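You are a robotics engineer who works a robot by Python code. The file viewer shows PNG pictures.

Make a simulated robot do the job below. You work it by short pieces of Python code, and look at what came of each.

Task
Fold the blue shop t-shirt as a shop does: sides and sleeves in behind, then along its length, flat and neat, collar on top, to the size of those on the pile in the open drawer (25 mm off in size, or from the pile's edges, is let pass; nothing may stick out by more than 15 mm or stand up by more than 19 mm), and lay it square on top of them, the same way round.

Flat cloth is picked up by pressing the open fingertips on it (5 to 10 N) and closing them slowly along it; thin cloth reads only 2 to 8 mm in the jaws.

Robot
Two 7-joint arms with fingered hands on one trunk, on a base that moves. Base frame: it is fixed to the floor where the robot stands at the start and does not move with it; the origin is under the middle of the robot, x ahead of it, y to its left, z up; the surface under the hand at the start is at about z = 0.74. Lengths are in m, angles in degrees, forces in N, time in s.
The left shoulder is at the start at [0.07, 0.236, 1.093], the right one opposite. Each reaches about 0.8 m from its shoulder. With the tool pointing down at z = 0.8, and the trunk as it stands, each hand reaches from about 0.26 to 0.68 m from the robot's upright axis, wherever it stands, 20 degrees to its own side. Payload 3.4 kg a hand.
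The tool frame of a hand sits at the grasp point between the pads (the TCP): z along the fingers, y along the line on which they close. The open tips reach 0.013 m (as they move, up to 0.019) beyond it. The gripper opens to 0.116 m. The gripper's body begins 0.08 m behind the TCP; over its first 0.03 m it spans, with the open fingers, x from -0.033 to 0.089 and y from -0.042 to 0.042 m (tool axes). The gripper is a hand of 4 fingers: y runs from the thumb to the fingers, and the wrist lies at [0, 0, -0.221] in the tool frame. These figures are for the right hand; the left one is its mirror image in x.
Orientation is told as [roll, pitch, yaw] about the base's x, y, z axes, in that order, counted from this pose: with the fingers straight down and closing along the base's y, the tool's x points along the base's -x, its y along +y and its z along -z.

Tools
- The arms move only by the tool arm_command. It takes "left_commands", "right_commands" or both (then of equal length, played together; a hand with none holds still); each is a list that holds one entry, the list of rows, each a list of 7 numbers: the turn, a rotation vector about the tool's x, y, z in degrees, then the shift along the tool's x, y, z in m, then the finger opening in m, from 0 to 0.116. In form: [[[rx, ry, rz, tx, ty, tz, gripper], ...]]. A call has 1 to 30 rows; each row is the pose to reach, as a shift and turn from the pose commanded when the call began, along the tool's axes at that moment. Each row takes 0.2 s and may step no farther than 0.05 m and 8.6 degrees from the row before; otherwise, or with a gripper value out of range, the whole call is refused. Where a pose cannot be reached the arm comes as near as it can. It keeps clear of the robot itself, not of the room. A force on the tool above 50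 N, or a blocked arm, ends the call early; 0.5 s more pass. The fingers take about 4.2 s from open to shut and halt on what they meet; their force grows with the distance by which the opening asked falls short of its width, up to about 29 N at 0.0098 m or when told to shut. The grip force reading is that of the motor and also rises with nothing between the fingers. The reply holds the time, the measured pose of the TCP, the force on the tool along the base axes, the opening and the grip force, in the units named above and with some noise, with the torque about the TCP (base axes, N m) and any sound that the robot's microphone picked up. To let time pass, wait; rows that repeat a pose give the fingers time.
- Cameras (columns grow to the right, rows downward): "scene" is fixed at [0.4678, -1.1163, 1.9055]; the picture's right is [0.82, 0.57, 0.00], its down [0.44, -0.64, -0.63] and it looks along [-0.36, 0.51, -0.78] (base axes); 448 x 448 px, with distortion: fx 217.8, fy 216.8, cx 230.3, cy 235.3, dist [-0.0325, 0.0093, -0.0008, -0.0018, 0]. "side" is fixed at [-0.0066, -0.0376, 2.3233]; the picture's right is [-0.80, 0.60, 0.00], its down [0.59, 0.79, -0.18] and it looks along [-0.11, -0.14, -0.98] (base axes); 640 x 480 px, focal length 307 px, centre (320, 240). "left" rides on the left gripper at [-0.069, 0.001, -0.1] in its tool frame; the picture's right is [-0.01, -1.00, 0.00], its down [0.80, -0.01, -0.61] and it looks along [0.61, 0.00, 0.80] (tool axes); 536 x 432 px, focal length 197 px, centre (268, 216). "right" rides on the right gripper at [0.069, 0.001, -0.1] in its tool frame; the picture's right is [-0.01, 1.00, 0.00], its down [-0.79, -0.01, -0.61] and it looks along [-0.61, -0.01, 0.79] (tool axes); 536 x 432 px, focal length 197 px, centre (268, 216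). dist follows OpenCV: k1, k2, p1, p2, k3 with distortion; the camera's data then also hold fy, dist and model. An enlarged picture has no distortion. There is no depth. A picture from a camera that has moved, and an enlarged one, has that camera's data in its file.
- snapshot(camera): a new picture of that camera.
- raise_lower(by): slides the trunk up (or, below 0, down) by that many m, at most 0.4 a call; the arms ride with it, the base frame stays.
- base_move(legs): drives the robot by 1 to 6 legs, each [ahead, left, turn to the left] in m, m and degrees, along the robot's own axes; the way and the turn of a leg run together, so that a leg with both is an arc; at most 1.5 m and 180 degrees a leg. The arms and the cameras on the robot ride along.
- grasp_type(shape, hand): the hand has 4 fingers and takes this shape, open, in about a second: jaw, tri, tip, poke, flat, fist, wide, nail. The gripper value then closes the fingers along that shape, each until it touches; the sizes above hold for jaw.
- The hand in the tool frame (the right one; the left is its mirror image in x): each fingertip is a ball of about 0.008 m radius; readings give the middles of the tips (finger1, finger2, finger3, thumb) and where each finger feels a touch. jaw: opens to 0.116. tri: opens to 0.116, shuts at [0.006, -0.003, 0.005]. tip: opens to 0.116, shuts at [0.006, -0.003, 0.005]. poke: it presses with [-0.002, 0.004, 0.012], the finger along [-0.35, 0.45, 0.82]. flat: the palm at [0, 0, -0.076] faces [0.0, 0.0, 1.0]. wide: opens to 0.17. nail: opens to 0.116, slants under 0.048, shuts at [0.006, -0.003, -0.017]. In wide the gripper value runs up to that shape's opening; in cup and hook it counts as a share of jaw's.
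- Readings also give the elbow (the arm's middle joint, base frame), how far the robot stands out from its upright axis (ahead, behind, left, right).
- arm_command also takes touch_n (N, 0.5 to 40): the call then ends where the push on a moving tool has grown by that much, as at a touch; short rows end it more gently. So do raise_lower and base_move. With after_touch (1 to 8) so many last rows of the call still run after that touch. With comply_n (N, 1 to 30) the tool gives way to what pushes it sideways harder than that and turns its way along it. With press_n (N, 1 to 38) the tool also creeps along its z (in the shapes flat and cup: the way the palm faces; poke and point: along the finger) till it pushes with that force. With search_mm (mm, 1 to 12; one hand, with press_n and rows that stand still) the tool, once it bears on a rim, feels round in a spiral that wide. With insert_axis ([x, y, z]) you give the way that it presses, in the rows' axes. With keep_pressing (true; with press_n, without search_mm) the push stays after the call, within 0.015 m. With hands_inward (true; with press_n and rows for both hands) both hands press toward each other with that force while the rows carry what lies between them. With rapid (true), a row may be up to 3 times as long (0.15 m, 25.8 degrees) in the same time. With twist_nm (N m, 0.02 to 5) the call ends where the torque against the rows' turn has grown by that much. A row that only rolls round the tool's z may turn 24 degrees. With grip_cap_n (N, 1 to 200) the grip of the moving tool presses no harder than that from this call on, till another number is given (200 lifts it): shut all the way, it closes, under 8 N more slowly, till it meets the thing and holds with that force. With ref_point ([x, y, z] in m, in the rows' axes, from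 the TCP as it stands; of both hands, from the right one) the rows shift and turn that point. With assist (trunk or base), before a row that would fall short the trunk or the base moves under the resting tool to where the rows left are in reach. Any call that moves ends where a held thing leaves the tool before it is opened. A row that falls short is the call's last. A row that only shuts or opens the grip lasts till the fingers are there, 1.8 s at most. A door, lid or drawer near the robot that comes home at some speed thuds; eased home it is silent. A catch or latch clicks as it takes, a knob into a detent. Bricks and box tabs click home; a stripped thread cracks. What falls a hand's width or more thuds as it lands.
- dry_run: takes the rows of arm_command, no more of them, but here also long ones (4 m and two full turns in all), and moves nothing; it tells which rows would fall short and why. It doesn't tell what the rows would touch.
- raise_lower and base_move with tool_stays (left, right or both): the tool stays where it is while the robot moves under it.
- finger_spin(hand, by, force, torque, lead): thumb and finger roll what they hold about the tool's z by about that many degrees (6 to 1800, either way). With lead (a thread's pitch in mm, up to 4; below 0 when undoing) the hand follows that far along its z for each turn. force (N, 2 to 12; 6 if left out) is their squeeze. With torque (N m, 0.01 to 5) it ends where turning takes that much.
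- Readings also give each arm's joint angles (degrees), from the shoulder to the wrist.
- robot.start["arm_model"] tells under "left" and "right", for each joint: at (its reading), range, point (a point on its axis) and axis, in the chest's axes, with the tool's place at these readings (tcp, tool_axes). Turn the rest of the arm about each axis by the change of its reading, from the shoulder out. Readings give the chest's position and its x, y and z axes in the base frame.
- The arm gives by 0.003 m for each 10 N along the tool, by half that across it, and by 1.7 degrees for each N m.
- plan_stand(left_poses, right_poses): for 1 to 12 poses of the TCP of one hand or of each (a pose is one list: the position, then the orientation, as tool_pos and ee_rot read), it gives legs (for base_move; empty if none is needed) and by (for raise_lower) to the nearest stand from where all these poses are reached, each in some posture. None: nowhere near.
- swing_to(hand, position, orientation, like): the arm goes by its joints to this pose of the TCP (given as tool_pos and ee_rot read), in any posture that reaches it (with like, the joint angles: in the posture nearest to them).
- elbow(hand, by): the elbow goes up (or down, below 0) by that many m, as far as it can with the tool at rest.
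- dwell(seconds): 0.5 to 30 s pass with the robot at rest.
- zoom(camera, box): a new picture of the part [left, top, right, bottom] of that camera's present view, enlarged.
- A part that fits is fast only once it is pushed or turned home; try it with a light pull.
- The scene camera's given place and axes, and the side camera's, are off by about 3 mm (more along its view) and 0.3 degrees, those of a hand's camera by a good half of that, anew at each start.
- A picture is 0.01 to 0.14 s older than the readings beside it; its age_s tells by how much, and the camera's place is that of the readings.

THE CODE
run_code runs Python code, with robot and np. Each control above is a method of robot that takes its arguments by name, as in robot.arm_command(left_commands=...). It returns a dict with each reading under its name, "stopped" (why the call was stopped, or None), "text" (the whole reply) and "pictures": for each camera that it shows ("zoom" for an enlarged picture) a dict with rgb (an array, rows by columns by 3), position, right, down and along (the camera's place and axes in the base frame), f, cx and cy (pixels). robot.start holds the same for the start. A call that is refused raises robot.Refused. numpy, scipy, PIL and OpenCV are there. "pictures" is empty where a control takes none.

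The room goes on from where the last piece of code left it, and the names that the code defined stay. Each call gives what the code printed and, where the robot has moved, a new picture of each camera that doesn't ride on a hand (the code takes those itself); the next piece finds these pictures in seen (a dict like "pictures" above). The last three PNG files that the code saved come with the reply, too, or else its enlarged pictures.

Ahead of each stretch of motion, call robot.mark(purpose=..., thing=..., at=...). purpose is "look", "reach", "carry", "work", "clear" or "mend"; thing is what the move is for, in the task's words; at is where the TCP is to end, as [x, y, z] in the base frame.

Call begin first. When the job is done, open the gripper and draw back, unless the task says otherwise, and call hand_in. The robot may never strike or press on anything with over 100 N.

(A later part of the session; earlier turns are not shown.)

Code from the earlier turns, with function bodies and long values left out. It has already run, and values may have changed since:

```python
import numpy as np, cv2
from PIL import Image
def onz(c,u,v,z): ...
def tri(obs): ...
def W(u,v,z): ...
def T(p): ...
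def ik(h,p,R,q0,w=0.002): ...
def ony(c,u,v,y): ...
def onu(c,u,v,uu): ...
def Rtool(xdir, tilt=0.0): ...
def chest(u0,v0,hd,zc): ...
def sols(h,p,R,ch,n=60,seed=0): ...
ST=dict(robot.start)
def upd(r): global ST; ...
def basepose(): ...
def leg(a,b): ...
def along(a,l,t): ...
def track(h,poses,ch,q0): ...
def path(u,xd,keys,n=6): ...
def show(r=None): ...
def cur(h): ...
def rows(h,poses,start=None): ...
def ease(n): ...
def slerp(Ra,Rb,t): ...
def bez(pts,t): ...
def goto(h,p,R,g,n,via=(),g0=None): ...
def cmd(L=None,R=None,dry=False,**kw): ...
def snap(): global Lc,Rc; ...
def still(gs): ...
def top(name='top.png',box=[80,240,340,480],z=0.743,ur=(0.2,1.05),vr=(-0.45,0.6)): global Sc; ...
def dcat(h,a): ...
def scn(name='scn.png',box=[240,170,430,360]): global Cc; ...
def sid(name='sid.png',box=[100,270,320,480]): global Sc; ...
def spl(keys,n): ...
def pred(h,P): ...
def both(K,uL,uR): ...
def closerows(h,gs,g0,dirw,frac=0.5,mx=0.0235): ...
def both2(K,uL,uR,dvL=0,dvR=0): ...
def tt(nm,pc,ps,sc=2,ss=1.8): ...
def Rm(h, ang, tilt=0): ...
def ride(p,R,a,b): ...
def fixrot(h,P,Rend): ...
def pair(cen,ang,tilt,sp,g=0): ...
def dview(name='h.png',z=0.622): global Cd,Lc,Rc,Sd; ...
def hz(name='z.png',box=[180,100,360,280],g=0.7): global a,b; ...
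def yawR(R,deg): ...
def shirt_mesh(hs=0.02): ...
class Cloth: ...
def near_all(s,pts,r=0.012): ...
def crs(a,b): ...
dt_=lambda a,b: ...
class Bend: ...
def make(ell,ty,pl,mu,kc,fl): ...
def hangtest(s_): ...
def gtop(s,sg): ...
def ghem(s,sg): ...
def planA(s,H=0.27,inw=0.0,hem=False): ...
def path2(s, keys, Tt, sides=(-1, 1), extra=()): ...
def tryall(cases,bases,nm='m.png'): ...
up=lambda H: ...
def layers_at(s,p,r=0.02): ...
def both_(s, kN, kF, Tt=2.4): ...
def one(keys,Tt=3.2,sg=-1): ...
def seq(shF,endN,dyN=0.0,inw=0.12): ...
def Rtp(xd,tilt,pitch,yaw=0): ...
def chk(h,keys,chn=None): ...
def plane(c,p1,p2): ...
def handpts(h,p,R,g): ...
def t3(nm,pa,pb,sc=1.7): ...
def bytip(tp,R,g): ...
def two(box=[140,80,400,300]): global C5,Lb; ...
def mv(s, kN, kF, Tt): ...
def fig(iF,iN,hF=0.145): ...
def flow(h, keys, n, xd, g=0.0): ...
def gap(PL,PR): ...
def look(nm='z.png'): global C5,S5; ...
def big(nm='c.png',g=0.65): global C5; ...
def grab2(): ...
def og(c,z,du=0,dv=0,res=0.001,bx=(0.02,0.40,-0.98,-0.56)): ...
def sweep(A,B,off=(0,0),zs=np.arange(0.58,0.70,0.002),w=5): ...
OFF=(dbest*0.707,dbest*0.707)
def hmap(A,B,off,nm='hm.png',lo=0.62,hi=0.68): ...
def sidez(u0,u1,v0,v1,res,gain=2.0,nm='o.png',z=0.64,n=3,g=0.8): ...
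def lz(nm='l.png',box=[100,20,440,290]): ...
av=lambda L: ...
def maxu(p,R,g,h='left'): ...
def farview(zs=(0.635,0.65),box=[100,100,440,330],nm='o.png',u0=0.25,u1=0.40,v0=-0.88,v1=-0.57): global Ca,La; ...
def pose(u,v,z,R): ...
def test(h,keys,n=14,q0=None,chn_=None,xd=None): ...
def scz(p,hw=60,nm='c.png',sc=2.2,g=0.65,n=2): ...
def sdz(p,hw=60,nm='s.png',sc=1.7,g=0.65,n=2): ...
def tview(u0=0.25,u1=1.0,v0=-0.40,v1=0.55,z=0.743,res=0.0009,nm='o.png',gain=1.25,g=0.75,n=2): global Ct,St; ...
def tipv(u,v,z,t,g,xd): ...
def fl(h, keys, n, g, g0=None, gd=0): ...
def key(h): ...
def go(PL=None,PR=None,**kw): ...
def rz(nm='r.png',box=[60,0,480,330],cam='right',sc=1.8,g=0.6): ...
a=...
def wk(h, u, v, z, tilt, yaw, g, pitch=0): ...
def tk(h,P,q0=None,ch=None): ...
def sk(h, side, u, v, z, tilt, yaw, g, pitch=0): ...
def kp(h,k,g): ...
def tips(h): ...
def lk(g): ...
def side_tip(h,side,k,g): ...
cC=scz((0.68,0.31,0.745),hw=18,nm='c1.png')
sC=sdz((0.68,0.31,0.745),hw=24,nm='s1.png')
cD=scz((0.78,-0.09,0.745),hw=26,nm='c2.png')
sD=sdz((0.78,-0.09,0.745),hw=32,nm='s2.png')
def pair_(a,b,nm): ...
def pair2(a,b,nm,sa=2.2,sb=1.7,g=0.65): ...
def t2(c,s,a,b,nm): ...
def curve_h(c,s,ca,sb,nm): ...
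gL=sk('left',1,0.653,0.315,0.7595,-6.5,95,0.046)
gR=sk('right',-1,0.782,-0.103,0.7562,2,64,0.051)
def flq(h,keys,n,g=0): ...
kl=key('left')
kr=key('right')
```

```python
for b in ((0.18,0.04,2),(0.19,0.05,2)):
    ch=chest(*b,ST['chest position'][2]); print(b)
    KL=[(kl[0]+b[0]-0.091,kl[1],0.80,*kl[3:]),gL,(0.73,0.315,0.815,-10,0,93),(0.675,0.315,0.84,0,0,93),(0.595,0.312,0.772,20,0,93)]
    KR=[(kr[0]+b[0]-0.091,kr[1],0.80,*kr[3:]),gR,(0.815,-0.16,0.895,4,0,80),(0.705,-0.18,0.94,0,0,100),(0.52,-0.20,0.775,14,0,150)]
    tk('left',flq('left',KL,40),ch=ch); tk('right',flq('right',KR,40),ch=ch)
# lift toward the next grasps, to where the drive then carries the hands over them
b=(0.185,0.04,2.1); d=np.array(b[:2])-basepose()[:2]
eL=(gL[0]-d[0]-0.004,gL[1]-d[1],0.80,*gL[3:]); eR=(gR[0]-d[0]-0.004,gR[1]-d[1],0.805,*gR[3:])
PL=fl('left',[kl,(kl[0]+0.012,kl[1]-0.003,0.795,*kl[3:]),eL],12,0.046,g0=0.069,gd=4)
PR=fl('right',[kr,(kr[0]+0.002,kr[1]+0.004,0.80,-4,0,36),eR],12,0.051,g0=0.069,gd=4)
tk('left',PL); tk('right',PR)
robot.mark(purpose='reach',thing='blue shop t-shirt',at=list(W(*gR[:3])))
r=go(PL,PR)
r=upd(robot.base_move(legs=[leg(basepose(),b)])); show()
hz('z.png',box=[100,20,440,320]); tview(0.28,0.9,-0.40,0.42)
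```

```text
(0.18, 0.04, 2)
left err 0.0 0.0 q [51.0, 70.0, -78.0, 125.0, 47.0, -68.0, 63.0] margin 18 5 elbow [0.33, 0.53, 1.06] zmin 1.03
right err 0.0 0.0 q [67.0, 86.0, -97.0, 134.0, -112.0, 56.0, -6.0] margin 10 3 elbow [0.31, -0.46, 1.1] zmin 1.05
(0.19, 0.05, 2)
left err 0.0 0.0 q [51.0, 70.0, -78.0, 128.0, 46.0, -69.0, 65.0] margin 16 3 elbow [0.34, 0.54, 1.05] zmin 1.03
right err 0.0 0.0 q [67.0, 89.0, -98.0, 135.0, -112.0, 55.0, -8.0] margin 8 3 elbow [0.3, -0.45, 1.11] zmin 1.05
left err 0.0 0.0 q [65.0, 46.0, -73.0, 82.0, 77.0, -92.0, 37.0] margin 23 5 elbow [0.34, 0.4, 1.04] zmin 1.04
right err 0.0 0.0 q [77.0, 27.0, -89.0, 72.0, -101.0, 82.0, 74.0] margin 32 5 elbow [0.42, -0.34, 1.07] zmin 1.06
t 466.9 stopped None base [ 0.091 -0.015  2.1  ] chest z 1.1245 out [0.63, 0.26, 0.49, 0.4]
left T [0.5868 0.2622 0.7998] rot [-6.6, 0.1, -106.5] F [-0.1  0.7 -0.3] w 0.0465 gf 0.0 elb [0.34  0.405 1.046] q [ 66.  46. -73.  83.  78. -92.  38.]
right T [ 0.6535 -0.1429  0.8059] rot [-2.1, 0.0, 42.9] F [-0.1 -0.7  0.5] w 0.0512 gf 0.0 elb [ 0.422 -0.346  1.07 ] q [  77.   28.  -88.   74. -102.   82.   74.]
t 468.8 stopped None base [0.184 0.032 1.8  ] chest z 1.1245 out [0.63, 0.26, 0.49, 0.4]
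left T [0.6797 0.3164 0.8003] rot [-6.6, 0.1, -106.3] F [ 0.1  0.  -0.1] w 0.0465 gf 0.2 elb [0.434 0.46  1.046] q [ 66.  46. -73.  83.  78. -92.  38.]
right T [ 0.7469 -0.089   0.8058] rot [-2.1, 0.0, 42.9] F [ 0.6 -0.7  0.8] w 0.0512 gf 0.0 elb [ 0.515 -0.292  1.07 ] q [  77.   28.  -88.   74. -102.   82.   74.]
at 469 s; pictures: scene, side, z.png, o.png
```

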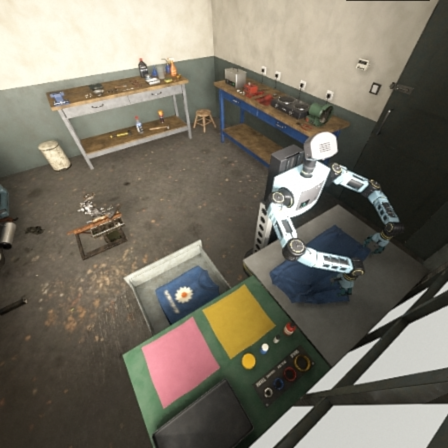

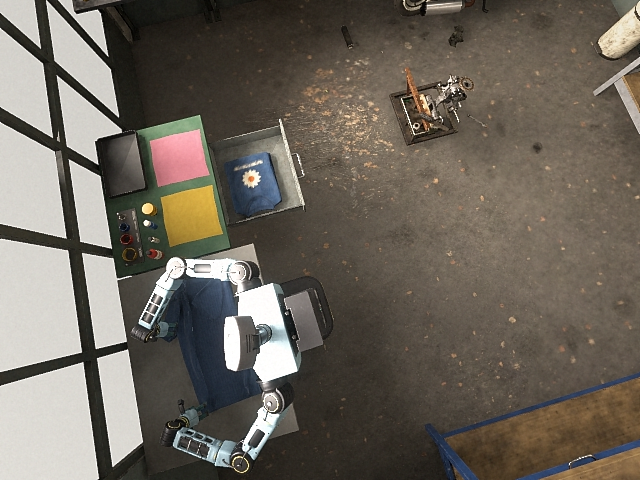

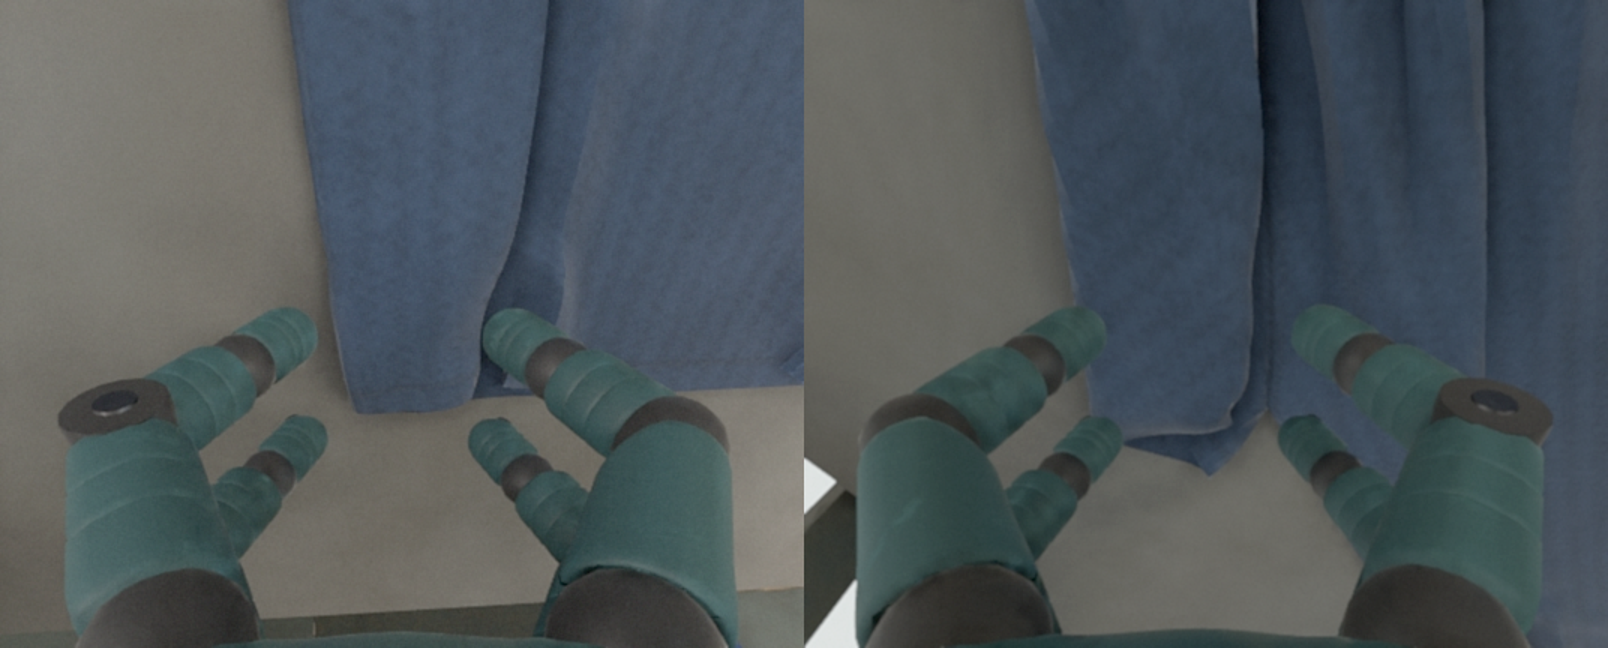

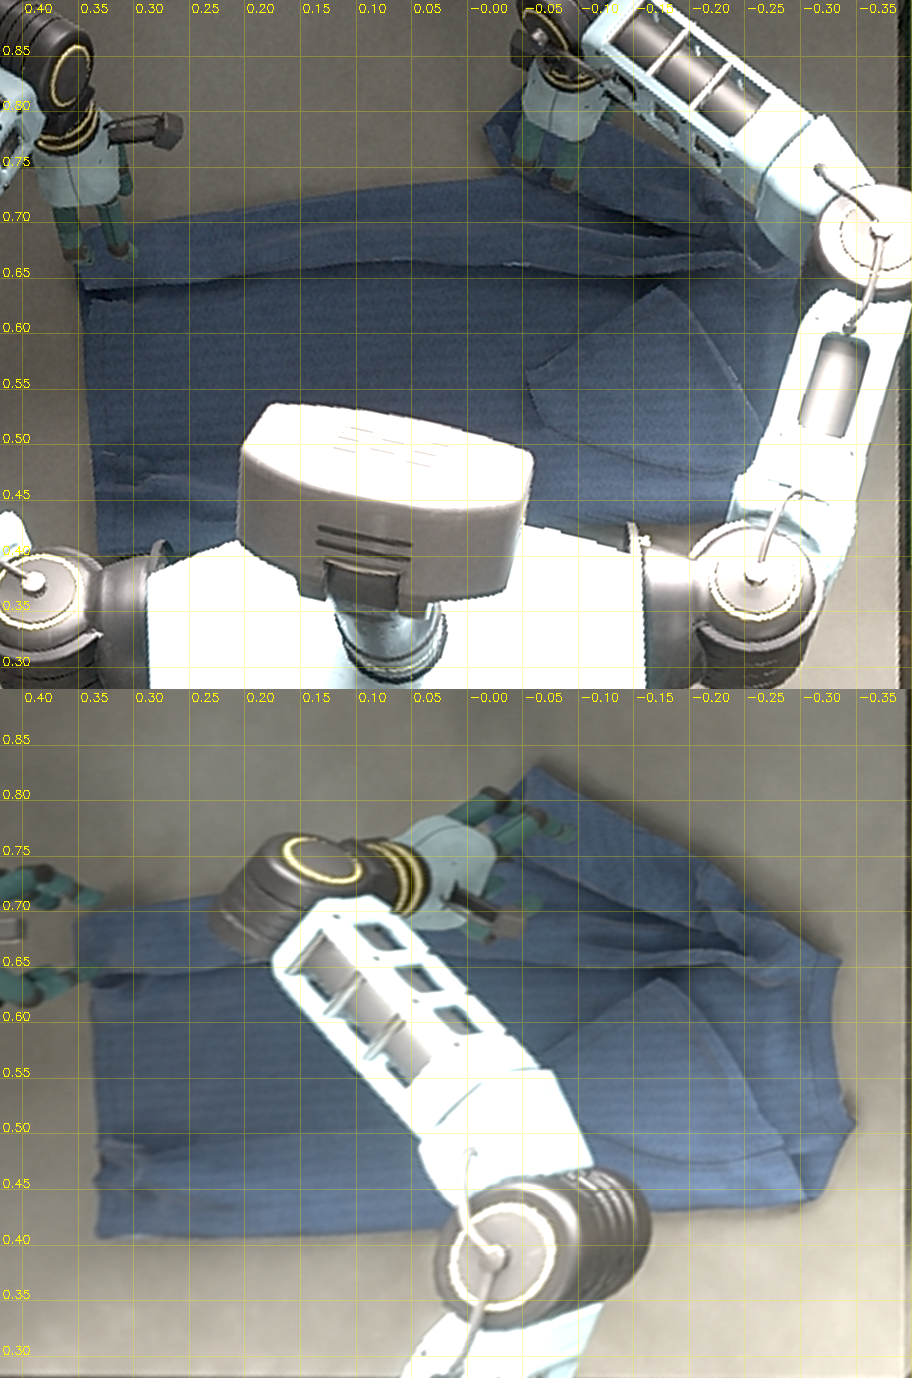

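```python
A0,B0=a,b
print(A0['rgb'].shape)
def oz(c,x,y,z,off=0): return np.round(T(onz(c,(x-off)/1.5,y/1.5,z)),4)[:2].tolist()
for nm,x,y in (('corner',355,412),('edge',335,340),('edge',328,270),('fold2',478,395),('fold2',487,310),('fold2',515,240)): print(nm,oz(A0,x,y,0.748),oz(A0,x,y,0.754))
for nm,x,y in (('tip',1230,431),('seam',1251,370),('seam',1253,300),('seam',1260,220),('lower',1212,475),('outer',1070,280)): print(nm,oz(B0,x,y,0.748,804),oz(B0,x,y,0.754,804))
p,e=tri([(A0,355/1.5,412/1.5),(sC,(1380-896)/1.5,565/1.5)]); print(np.round(T(p),4),e)
p,e=tri([(B0,(1230-804)/1.5,431/1.5),(sD,(1466-896)/1.5,501/1.5)]); print(np.round(T(p),4),e)
```

```text
(432, 536, 3)
corner [0.6889, 0.3578] [0.6893, 0.3536]
edge [0.6979, 0.3237] [0.6979, 0.3208]
edge [0.7005, 0.2971] [0.7004, 0.2952]
fold2 [0.635, 0.3478] [0.6375, 0.3439]
fold2 [0.6399, 0.3087] [0.6422, 0.3063]
fold2 [0.6356, 0.2827] [0.6381, 0.2814]
tip [0.7628, -0.0332] [0.761, -0.0376]
seam [0.7412, -0.0598] [0.7401, -0.0632]
seam [0.7288, -0.088] [0.7282, -0.0903]
seam [0.7159, -0.1131] [0.7159, -0.1145]
lower [0.7831, -0.0106] [0.7804, -0.0158]
outer [0.7881, -0.1249] [0.7853, -0.1258]
[0.6881 0.3527 0.7526] [0.0018863963185180776, 0.0018863963185182732]
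[ 0.7589 -0.0391  0.7547] [0.001830173675330159, 0.0018301736753301835]
at 469 s; pictures: none, as the robot has not moved
```

```python
fL=lambda g:sk('left',1,0.651,0.315,0.7595,-6.5,95,g)
fR=lambda g:sk('right',-1,0.779,-0.103,0.7565,2,65,g)
PL=fl('left',[key('left'),fL(0.046)],6,0.046); PR=fl('right',[key('right'),fR(0.051)],6,0.051)
r=go(PL,PR)
hz('z.png',box=[140,80,400,320])
```

```text
t 470.5 stopped None base [0.184 0.032 1.8  ] chest z 1.1245 out [0.63, 0.26, 0.48, 0.39]
left T [0.6826 0.3177 0.7606] rot [-6.6, 0.1, -106.3] F [0.1 0.3 0.4] w 0.0465 gf 0.1 elb [0.435 0.452 1.031] q [ 62.  44. -74.  79.  75. -88.  36.]
right T [ 0.7484 -0.0887  0.7602] rot [-2.0, 0.1, 43.4] F [ 0.  -0.9  1.7] w 0.0512 gf 0.1 elb [ 0.514 -0.28   1.051] q [  73.   26.  -90.   69. -104.   78.   72.]
at 471 s; pictures: scene, side, z.png
```

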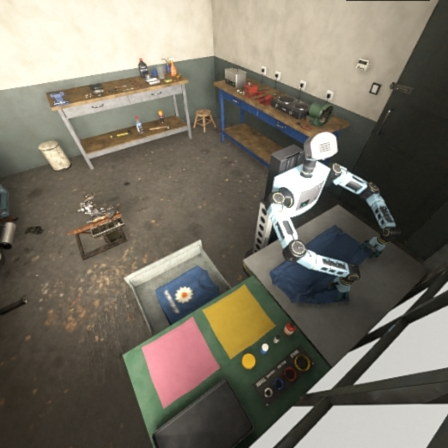

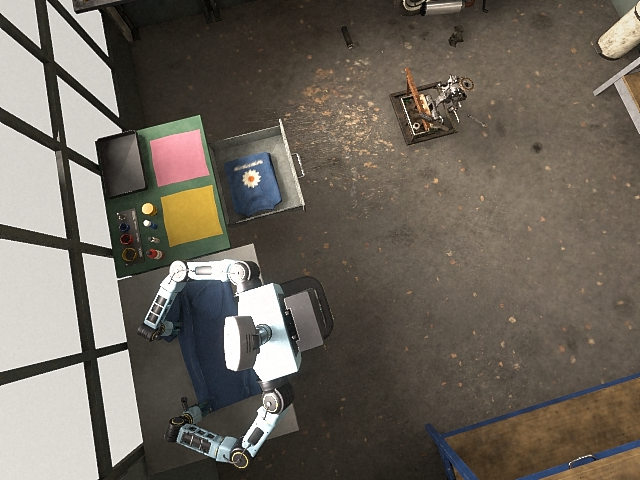

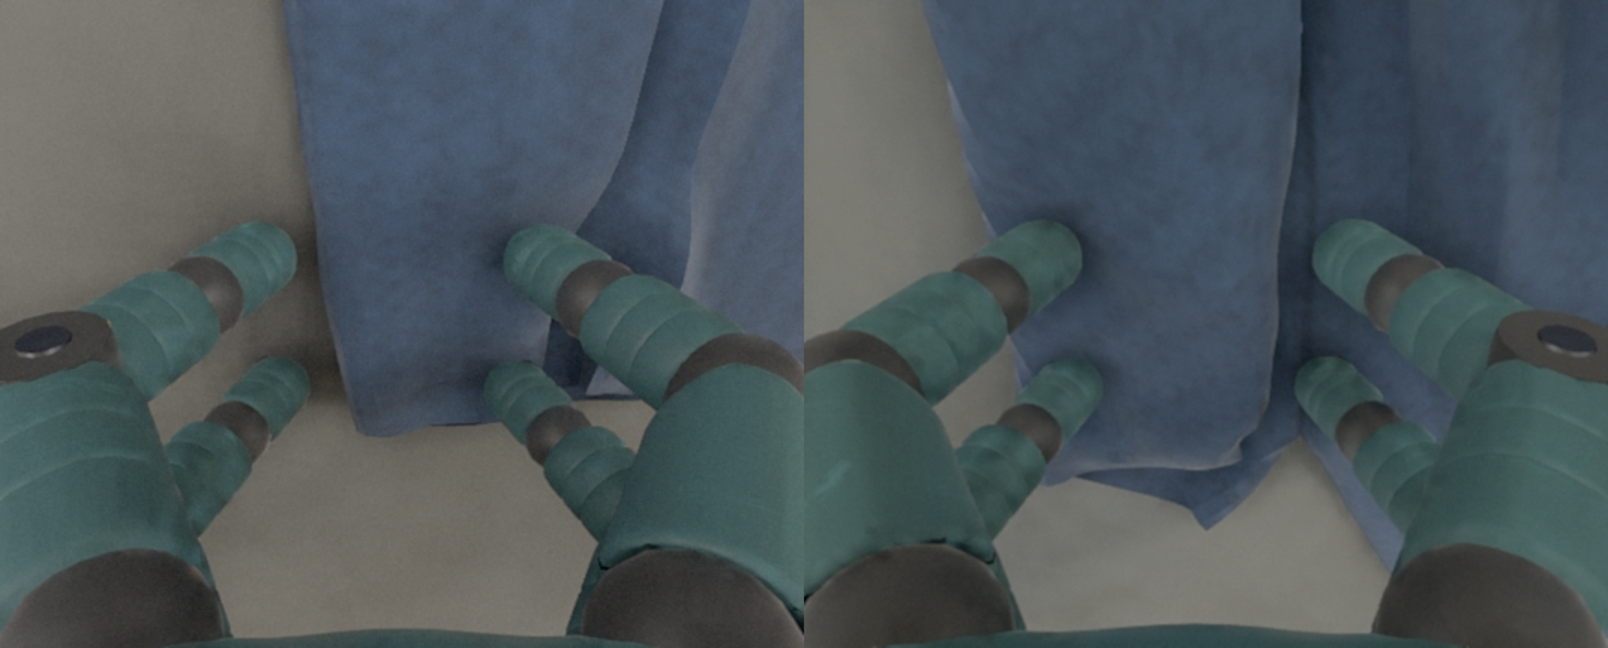

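```python
robot.mark(purpose='work',thing='blue shop t-shirt',at=list(W(*fR(0.014)[:3])))
gsL=np.linspace(0.046,0.022,8)[1:]; gsR=np.linspace(0.051,0.022,8)[1:]
PL=[kp('left',fL(g-0.004*(i+1)/7),g) for i,g in enumerate(gsL)]; PR=[kp('right',fR(g-0.004*(i+1)/7),g) for i,g in enumerate(gsR)]
r=go(PL,PR)
hz('z.png',box=[140,80,400,320])
```

```text
t 472.6 stopped None base [0.184 0.032 1.8  ] chest z 1.1245 out [0.63, 0.26, 0.49, 0.38]
left T [0.6686 0.3165 0.7627] rot [-6.6, 0.1, -106.3] F [0.5 0.2 0. ] w 0.0139 gf 2.5 elb [0.426 0.461 1.032] q [ 61.  47. -74.  84.  75. -88.  38.]
right T [ 0.7641 -0.0957  0.7609] rot [-1.9, 0.1, 43.9] F [-1.  -1.3  0.7] w 0.0152 gf 2.8 elb [ 0.517 -0.272  1.051] q [  74.   24.  -89.   63. -103.   78.   68.]
at 473 s; pictures: scene, side, z.png
```

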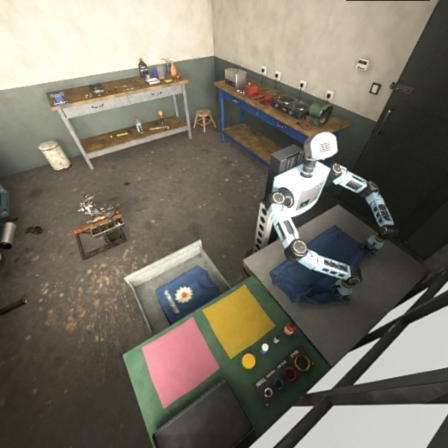

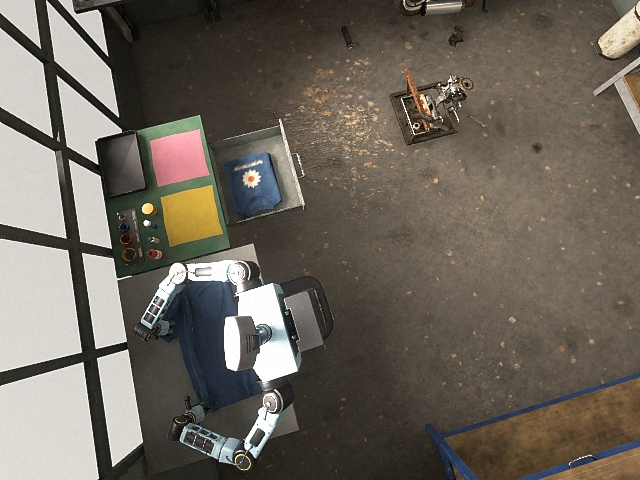

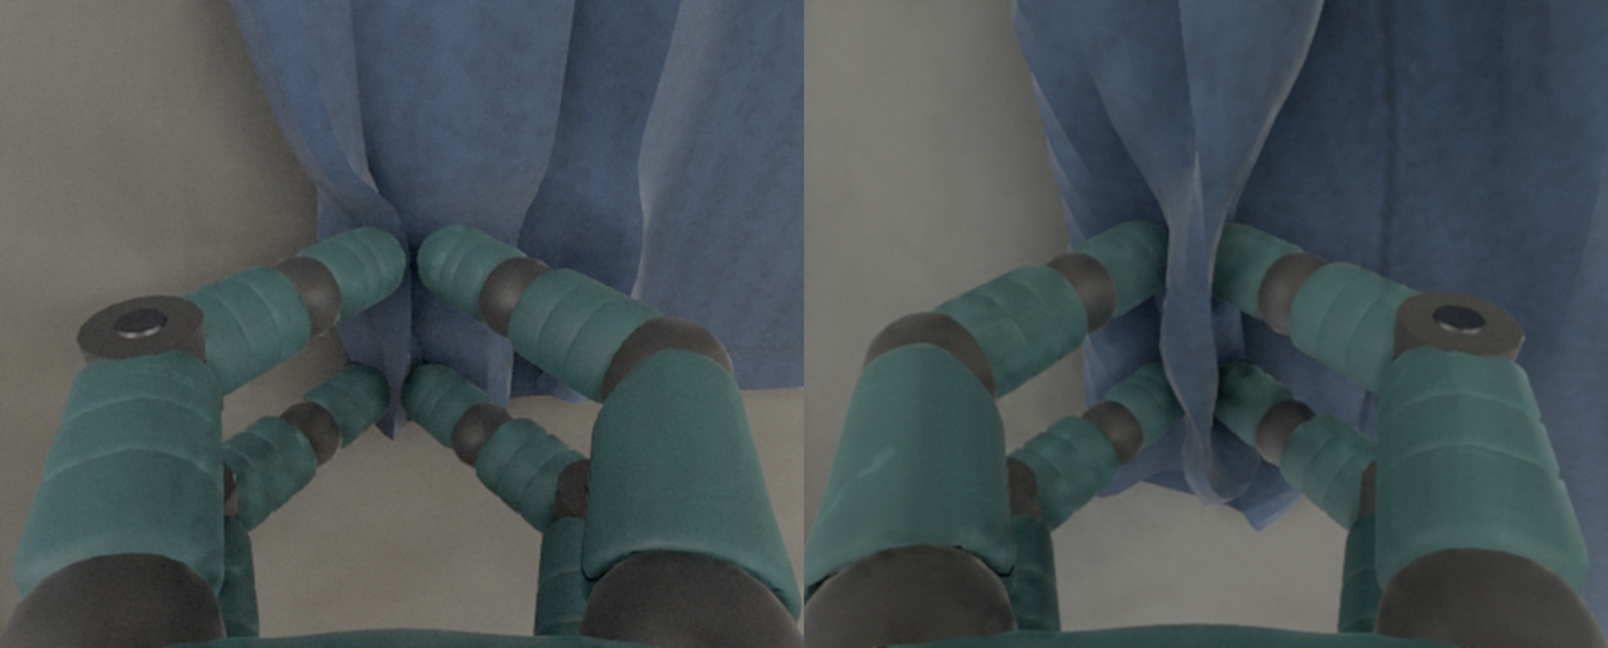

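```python
c=rz('l.png',box=[215,130,325,250],cam='left',sc=2.0,g=0.6)
cC=scz((0.68,0.31,0.745),hw=18,nm='c1.png'); sC=sdz((0.68,0.30,0.745),hw=24,nm='s1.png')
```

```text
at 473 s; pictures: l.png, c1.png, s1.png
```

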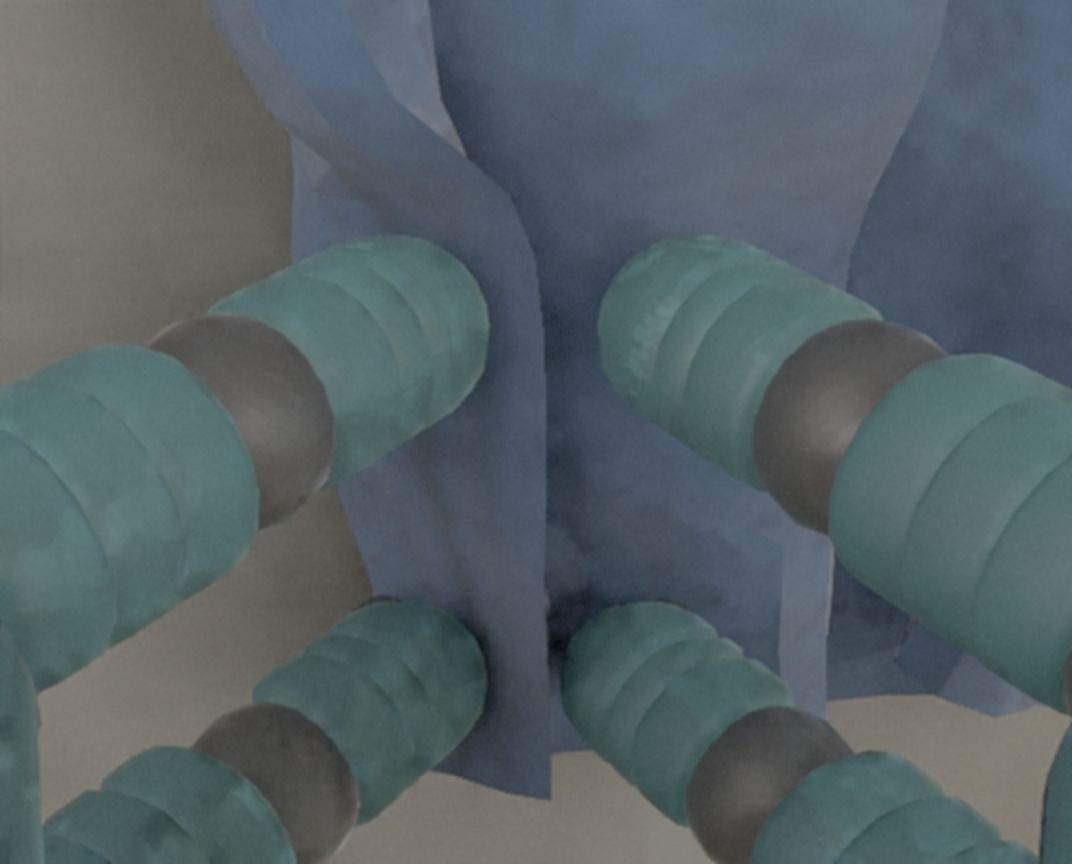

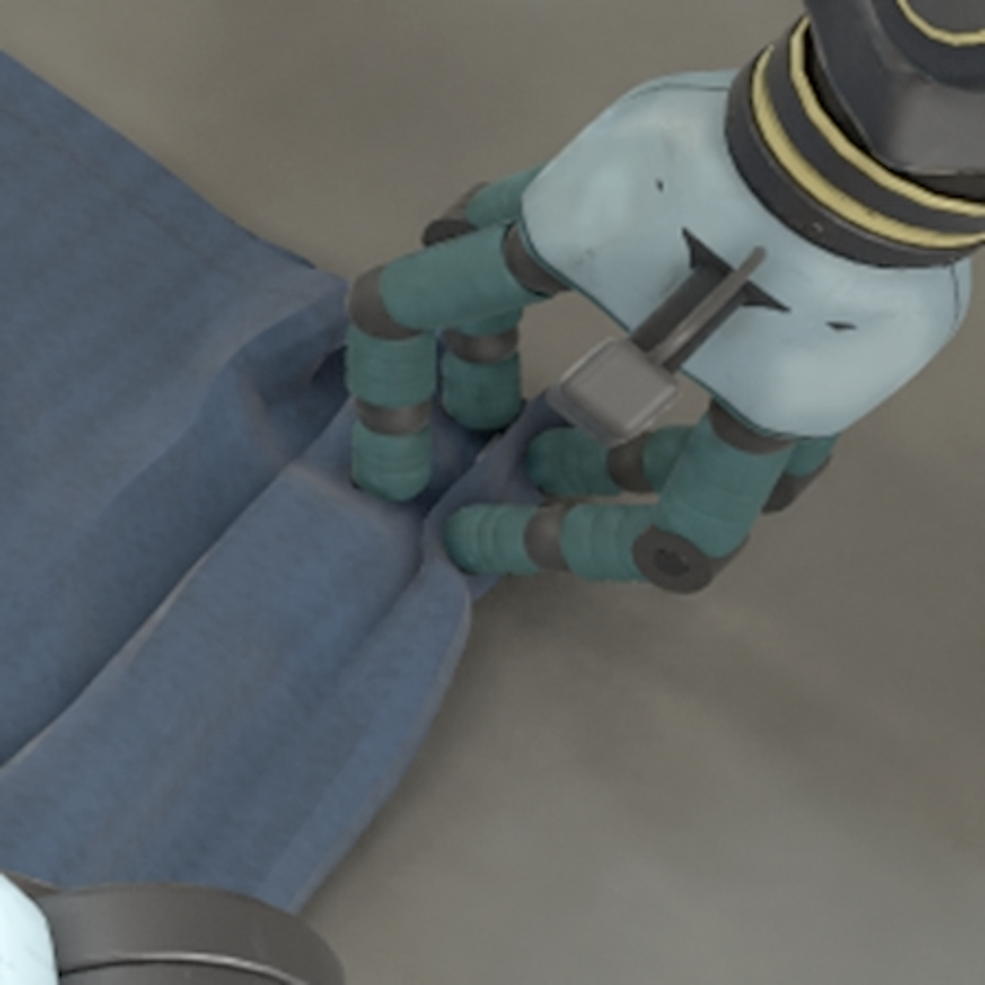

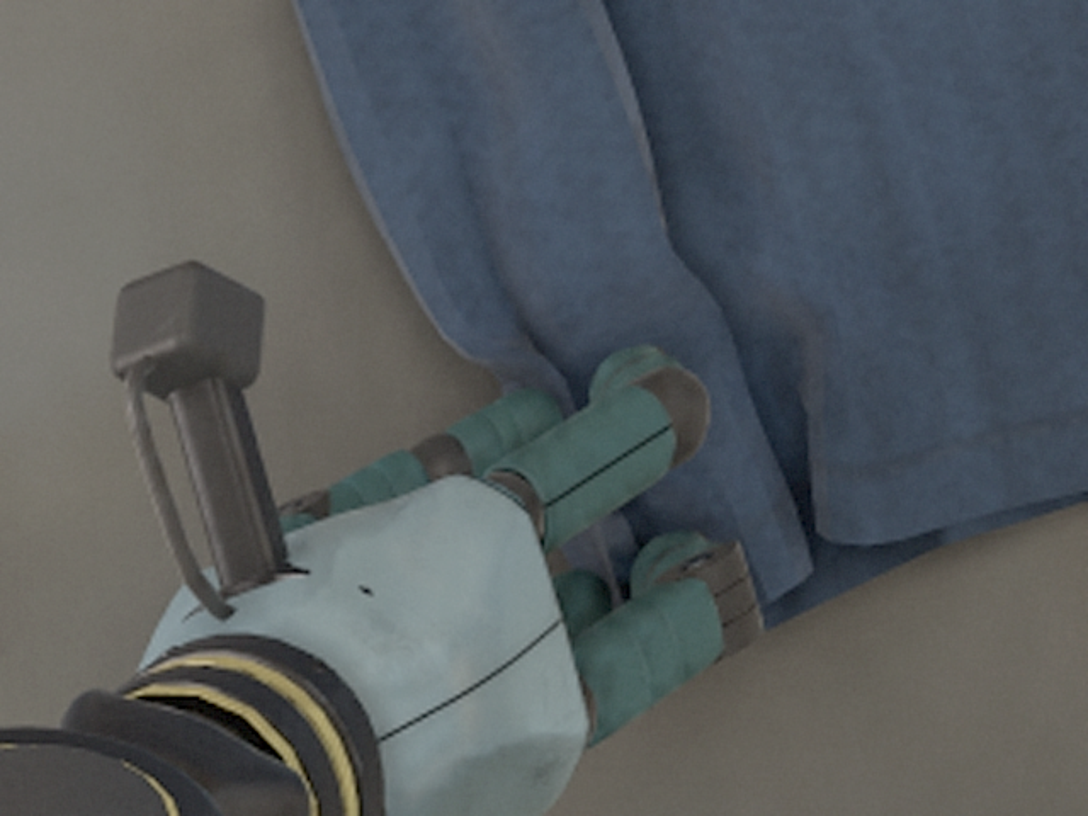

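```python
kl=key('left'); kr=key('right')
PL=[kp('left',(kl[0],kl[1],kl[2]-dz,*kl[3:]),g) for dz,g in ((0.002,0.02),(0.0035,0.016),(0.0035,0.0),(0.0035,0.0))]
PR=[kp('right',kr,g) for g in (0.02,0.016,0.0,0.0)]
r=go(PL,PR)
kl=key('left'); kr=key('right')
PL=fl('left',[kl,(0.676,0.316,0.785,-6,0,94),(0.698,0.315,0.803,-8,0,93)],10,0)
PR=fl('right',[kr,(0.768,-0.102,0.79,2,0,68),(0.785,-0.125,0.835,2,0,74)],10,0)
r=go(PL,PR)
hz('z.png',box=[100,20,440,320]); scz((0.68,0.03,0.78),hw=62,nm='c1.png'); sdz((0.68,0.03,0.78),hw=90,nm='s1.png');
```

```text
t 475.2 stopped None base [0.184 0.032 1.8  ] chest z 1.1245 out [0.63, 0.26, 0.49, 0.38]
left T [0.6693 0.3169 0.761 ] rot [-6.5, 0.0, -106.2] F [1.3 1.  4.2] w 0.0 gf 28.9 elb [0.426 0.46  1.031] q [ 61.  46. -74.  83.  75. -88.  38.]
right T [ 0.7639 -0.096   0.7611] rot [-2.0, 0.1, 43.9] F [-0.3 -1.2  0.8] w 0.0 gf 28.9 elb [ 0.517 -0.272  1.051] q [  74.   24.  -89.   63. -103.   78.   68.]
t 477.8 stopped None base [0.184 0.032 1.8  ] chest z 1.1245 out [0.65, 0.26, 0.47, 0.4]
left T [0.6972 0.3153 0.8011] rot [-7.9, -0.2, -108.1] F [-0.1  0.3 -0.3] w 0.0 gf 29.0 elb [0.447 0.444 1.044] q [ 66.  42. -72.  76.  77. -94.  33.]
right T [ 0.7855 -0.1251  0.8341] rot [-1.8, -0.3, 52.8] F [0.1 0.6 0.1] w 0.0 gf 29.2 elb [ 0.519 -0.288  1.084] q [ 80.  27. -86.  63. -99.  84.  54.]
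at 478 s; pictures: scene, side, z.png, c1.png, s1.png
```

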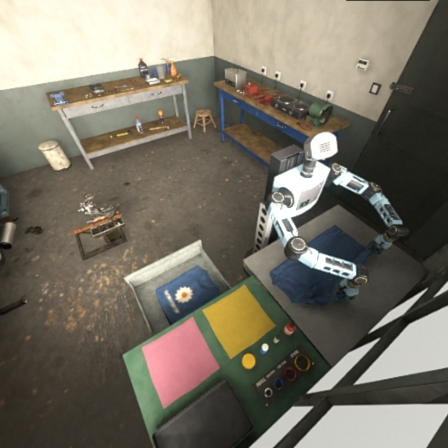

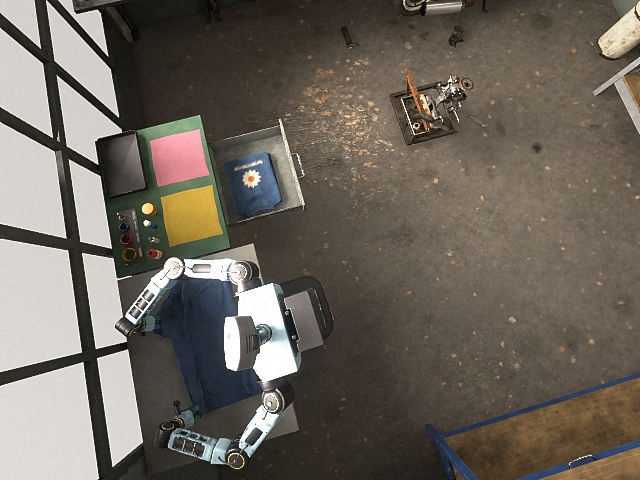

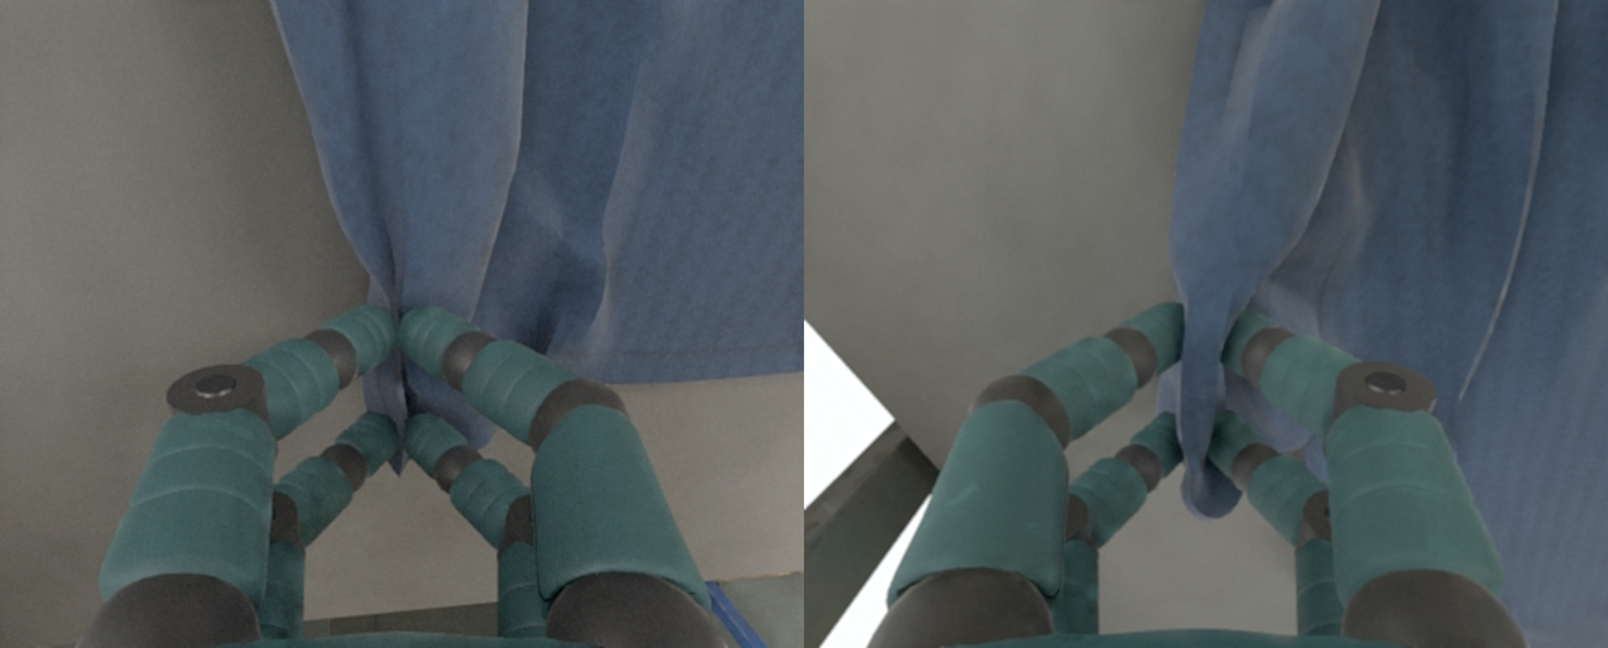

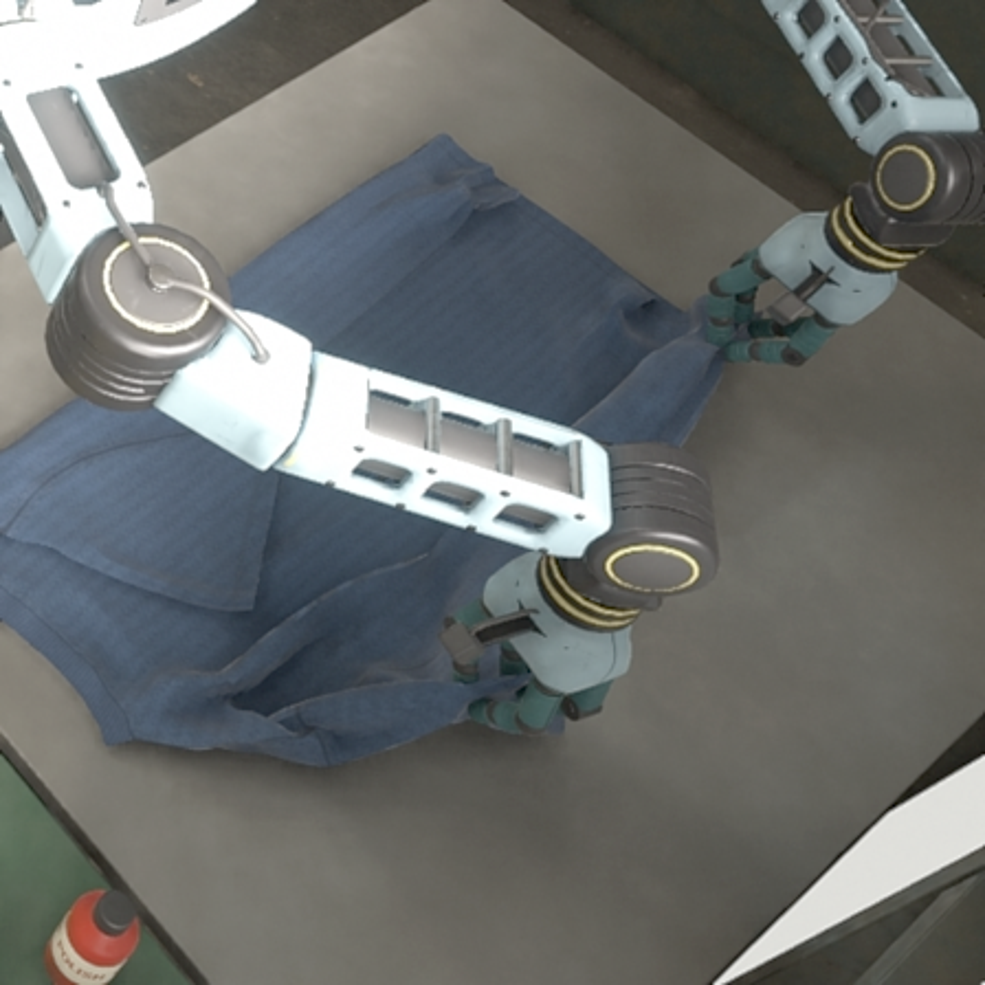

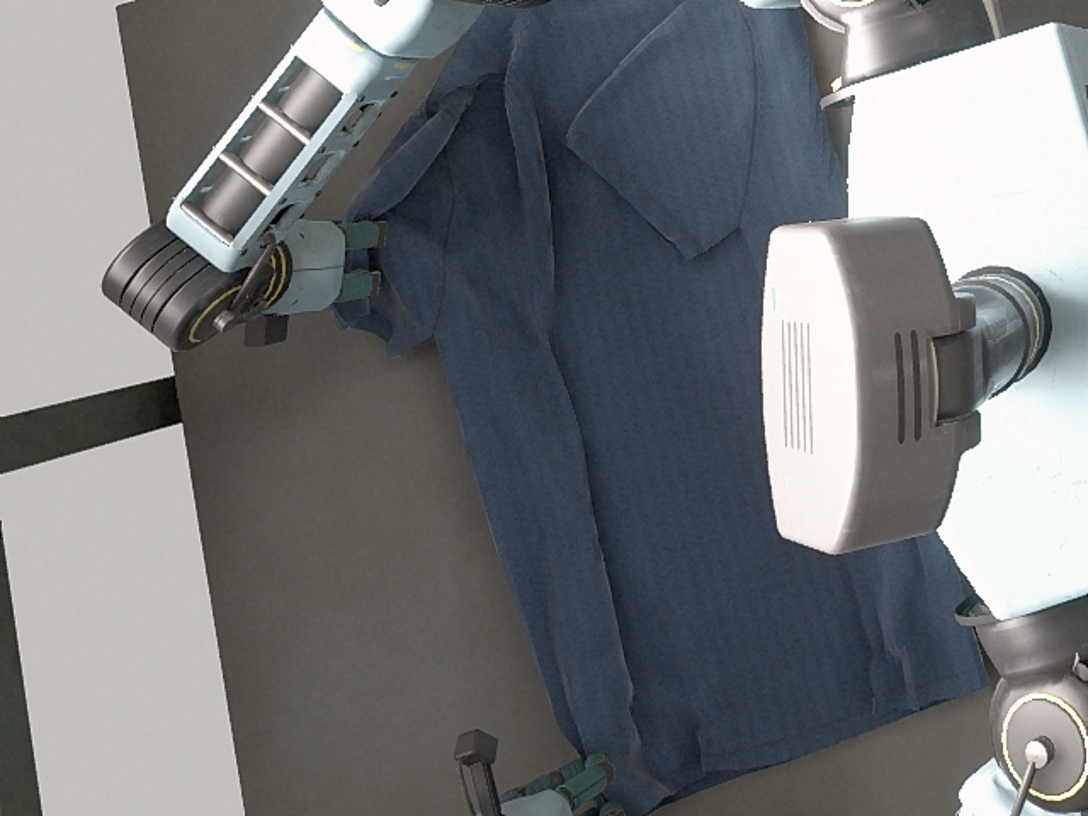

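```python
kl=key('left'); kr=key('right')
robot.mark(purpose='work',thing='blue shop t-shirt',at=list(W(0.853,-0.146,0.855)))
PL=fl('left',[kl,(0.728,0.316,0.80,-6,0,93),(0.754,0.318,0.79,-3,0,93)],12,0)
PR=fl('right',[kr,(0.822,-0.139,0.852,8,0,77),(0.853,-0.146,0.855,15,0,78)],12,0)
tk('left',PL); tk('right',PR)
r=go(PL,PR)
hz('z.png',box=[100,20,440,320]); tview(0.33,0.95,-0.40,0.42)
```

```text
left err 0.0 0.0 q [69.0, 32.0, -73.0, 58.0, 73.0, -88.0, 25.0] margin 21 5 elbow [0.48, 0.41, 1.04] zmin 1.04
right err 0.0 0.0 q [83.0, 24.0, -87.0, 54.0, -106.0, 75.0, 46.0] margin 31 5 elbow [0.53, -0.27, 1.09] zmin 1.08
t 481.1 stopped None base [0.184 0.032 1.8  ] chest z 1.1245 out [0.71, 0.26, 0.43, 0.39]
left T [0.7541 0.3171 0.7899] rot [-3.2, -0.1, -108.4] F [-0.4 -0.1 -0.3] w 0.0 gf 28.8 elb [0.472 0.407 1.044] q [ 69.  33. -72.  59.  73. -89.  25.]
right T [ 0.8527 -0.1458  0.8555] rot [-15.1, 0.2, 56.6] F [-0.1  0.4 -0.1] w 0.0 gf 29.3 elb [ 0.524 -0.276  1.094] q [  83.   25.  -88.   56. -106.   76.   47.]
at 482 s; pictures: scene, side, z.png, o.png
```

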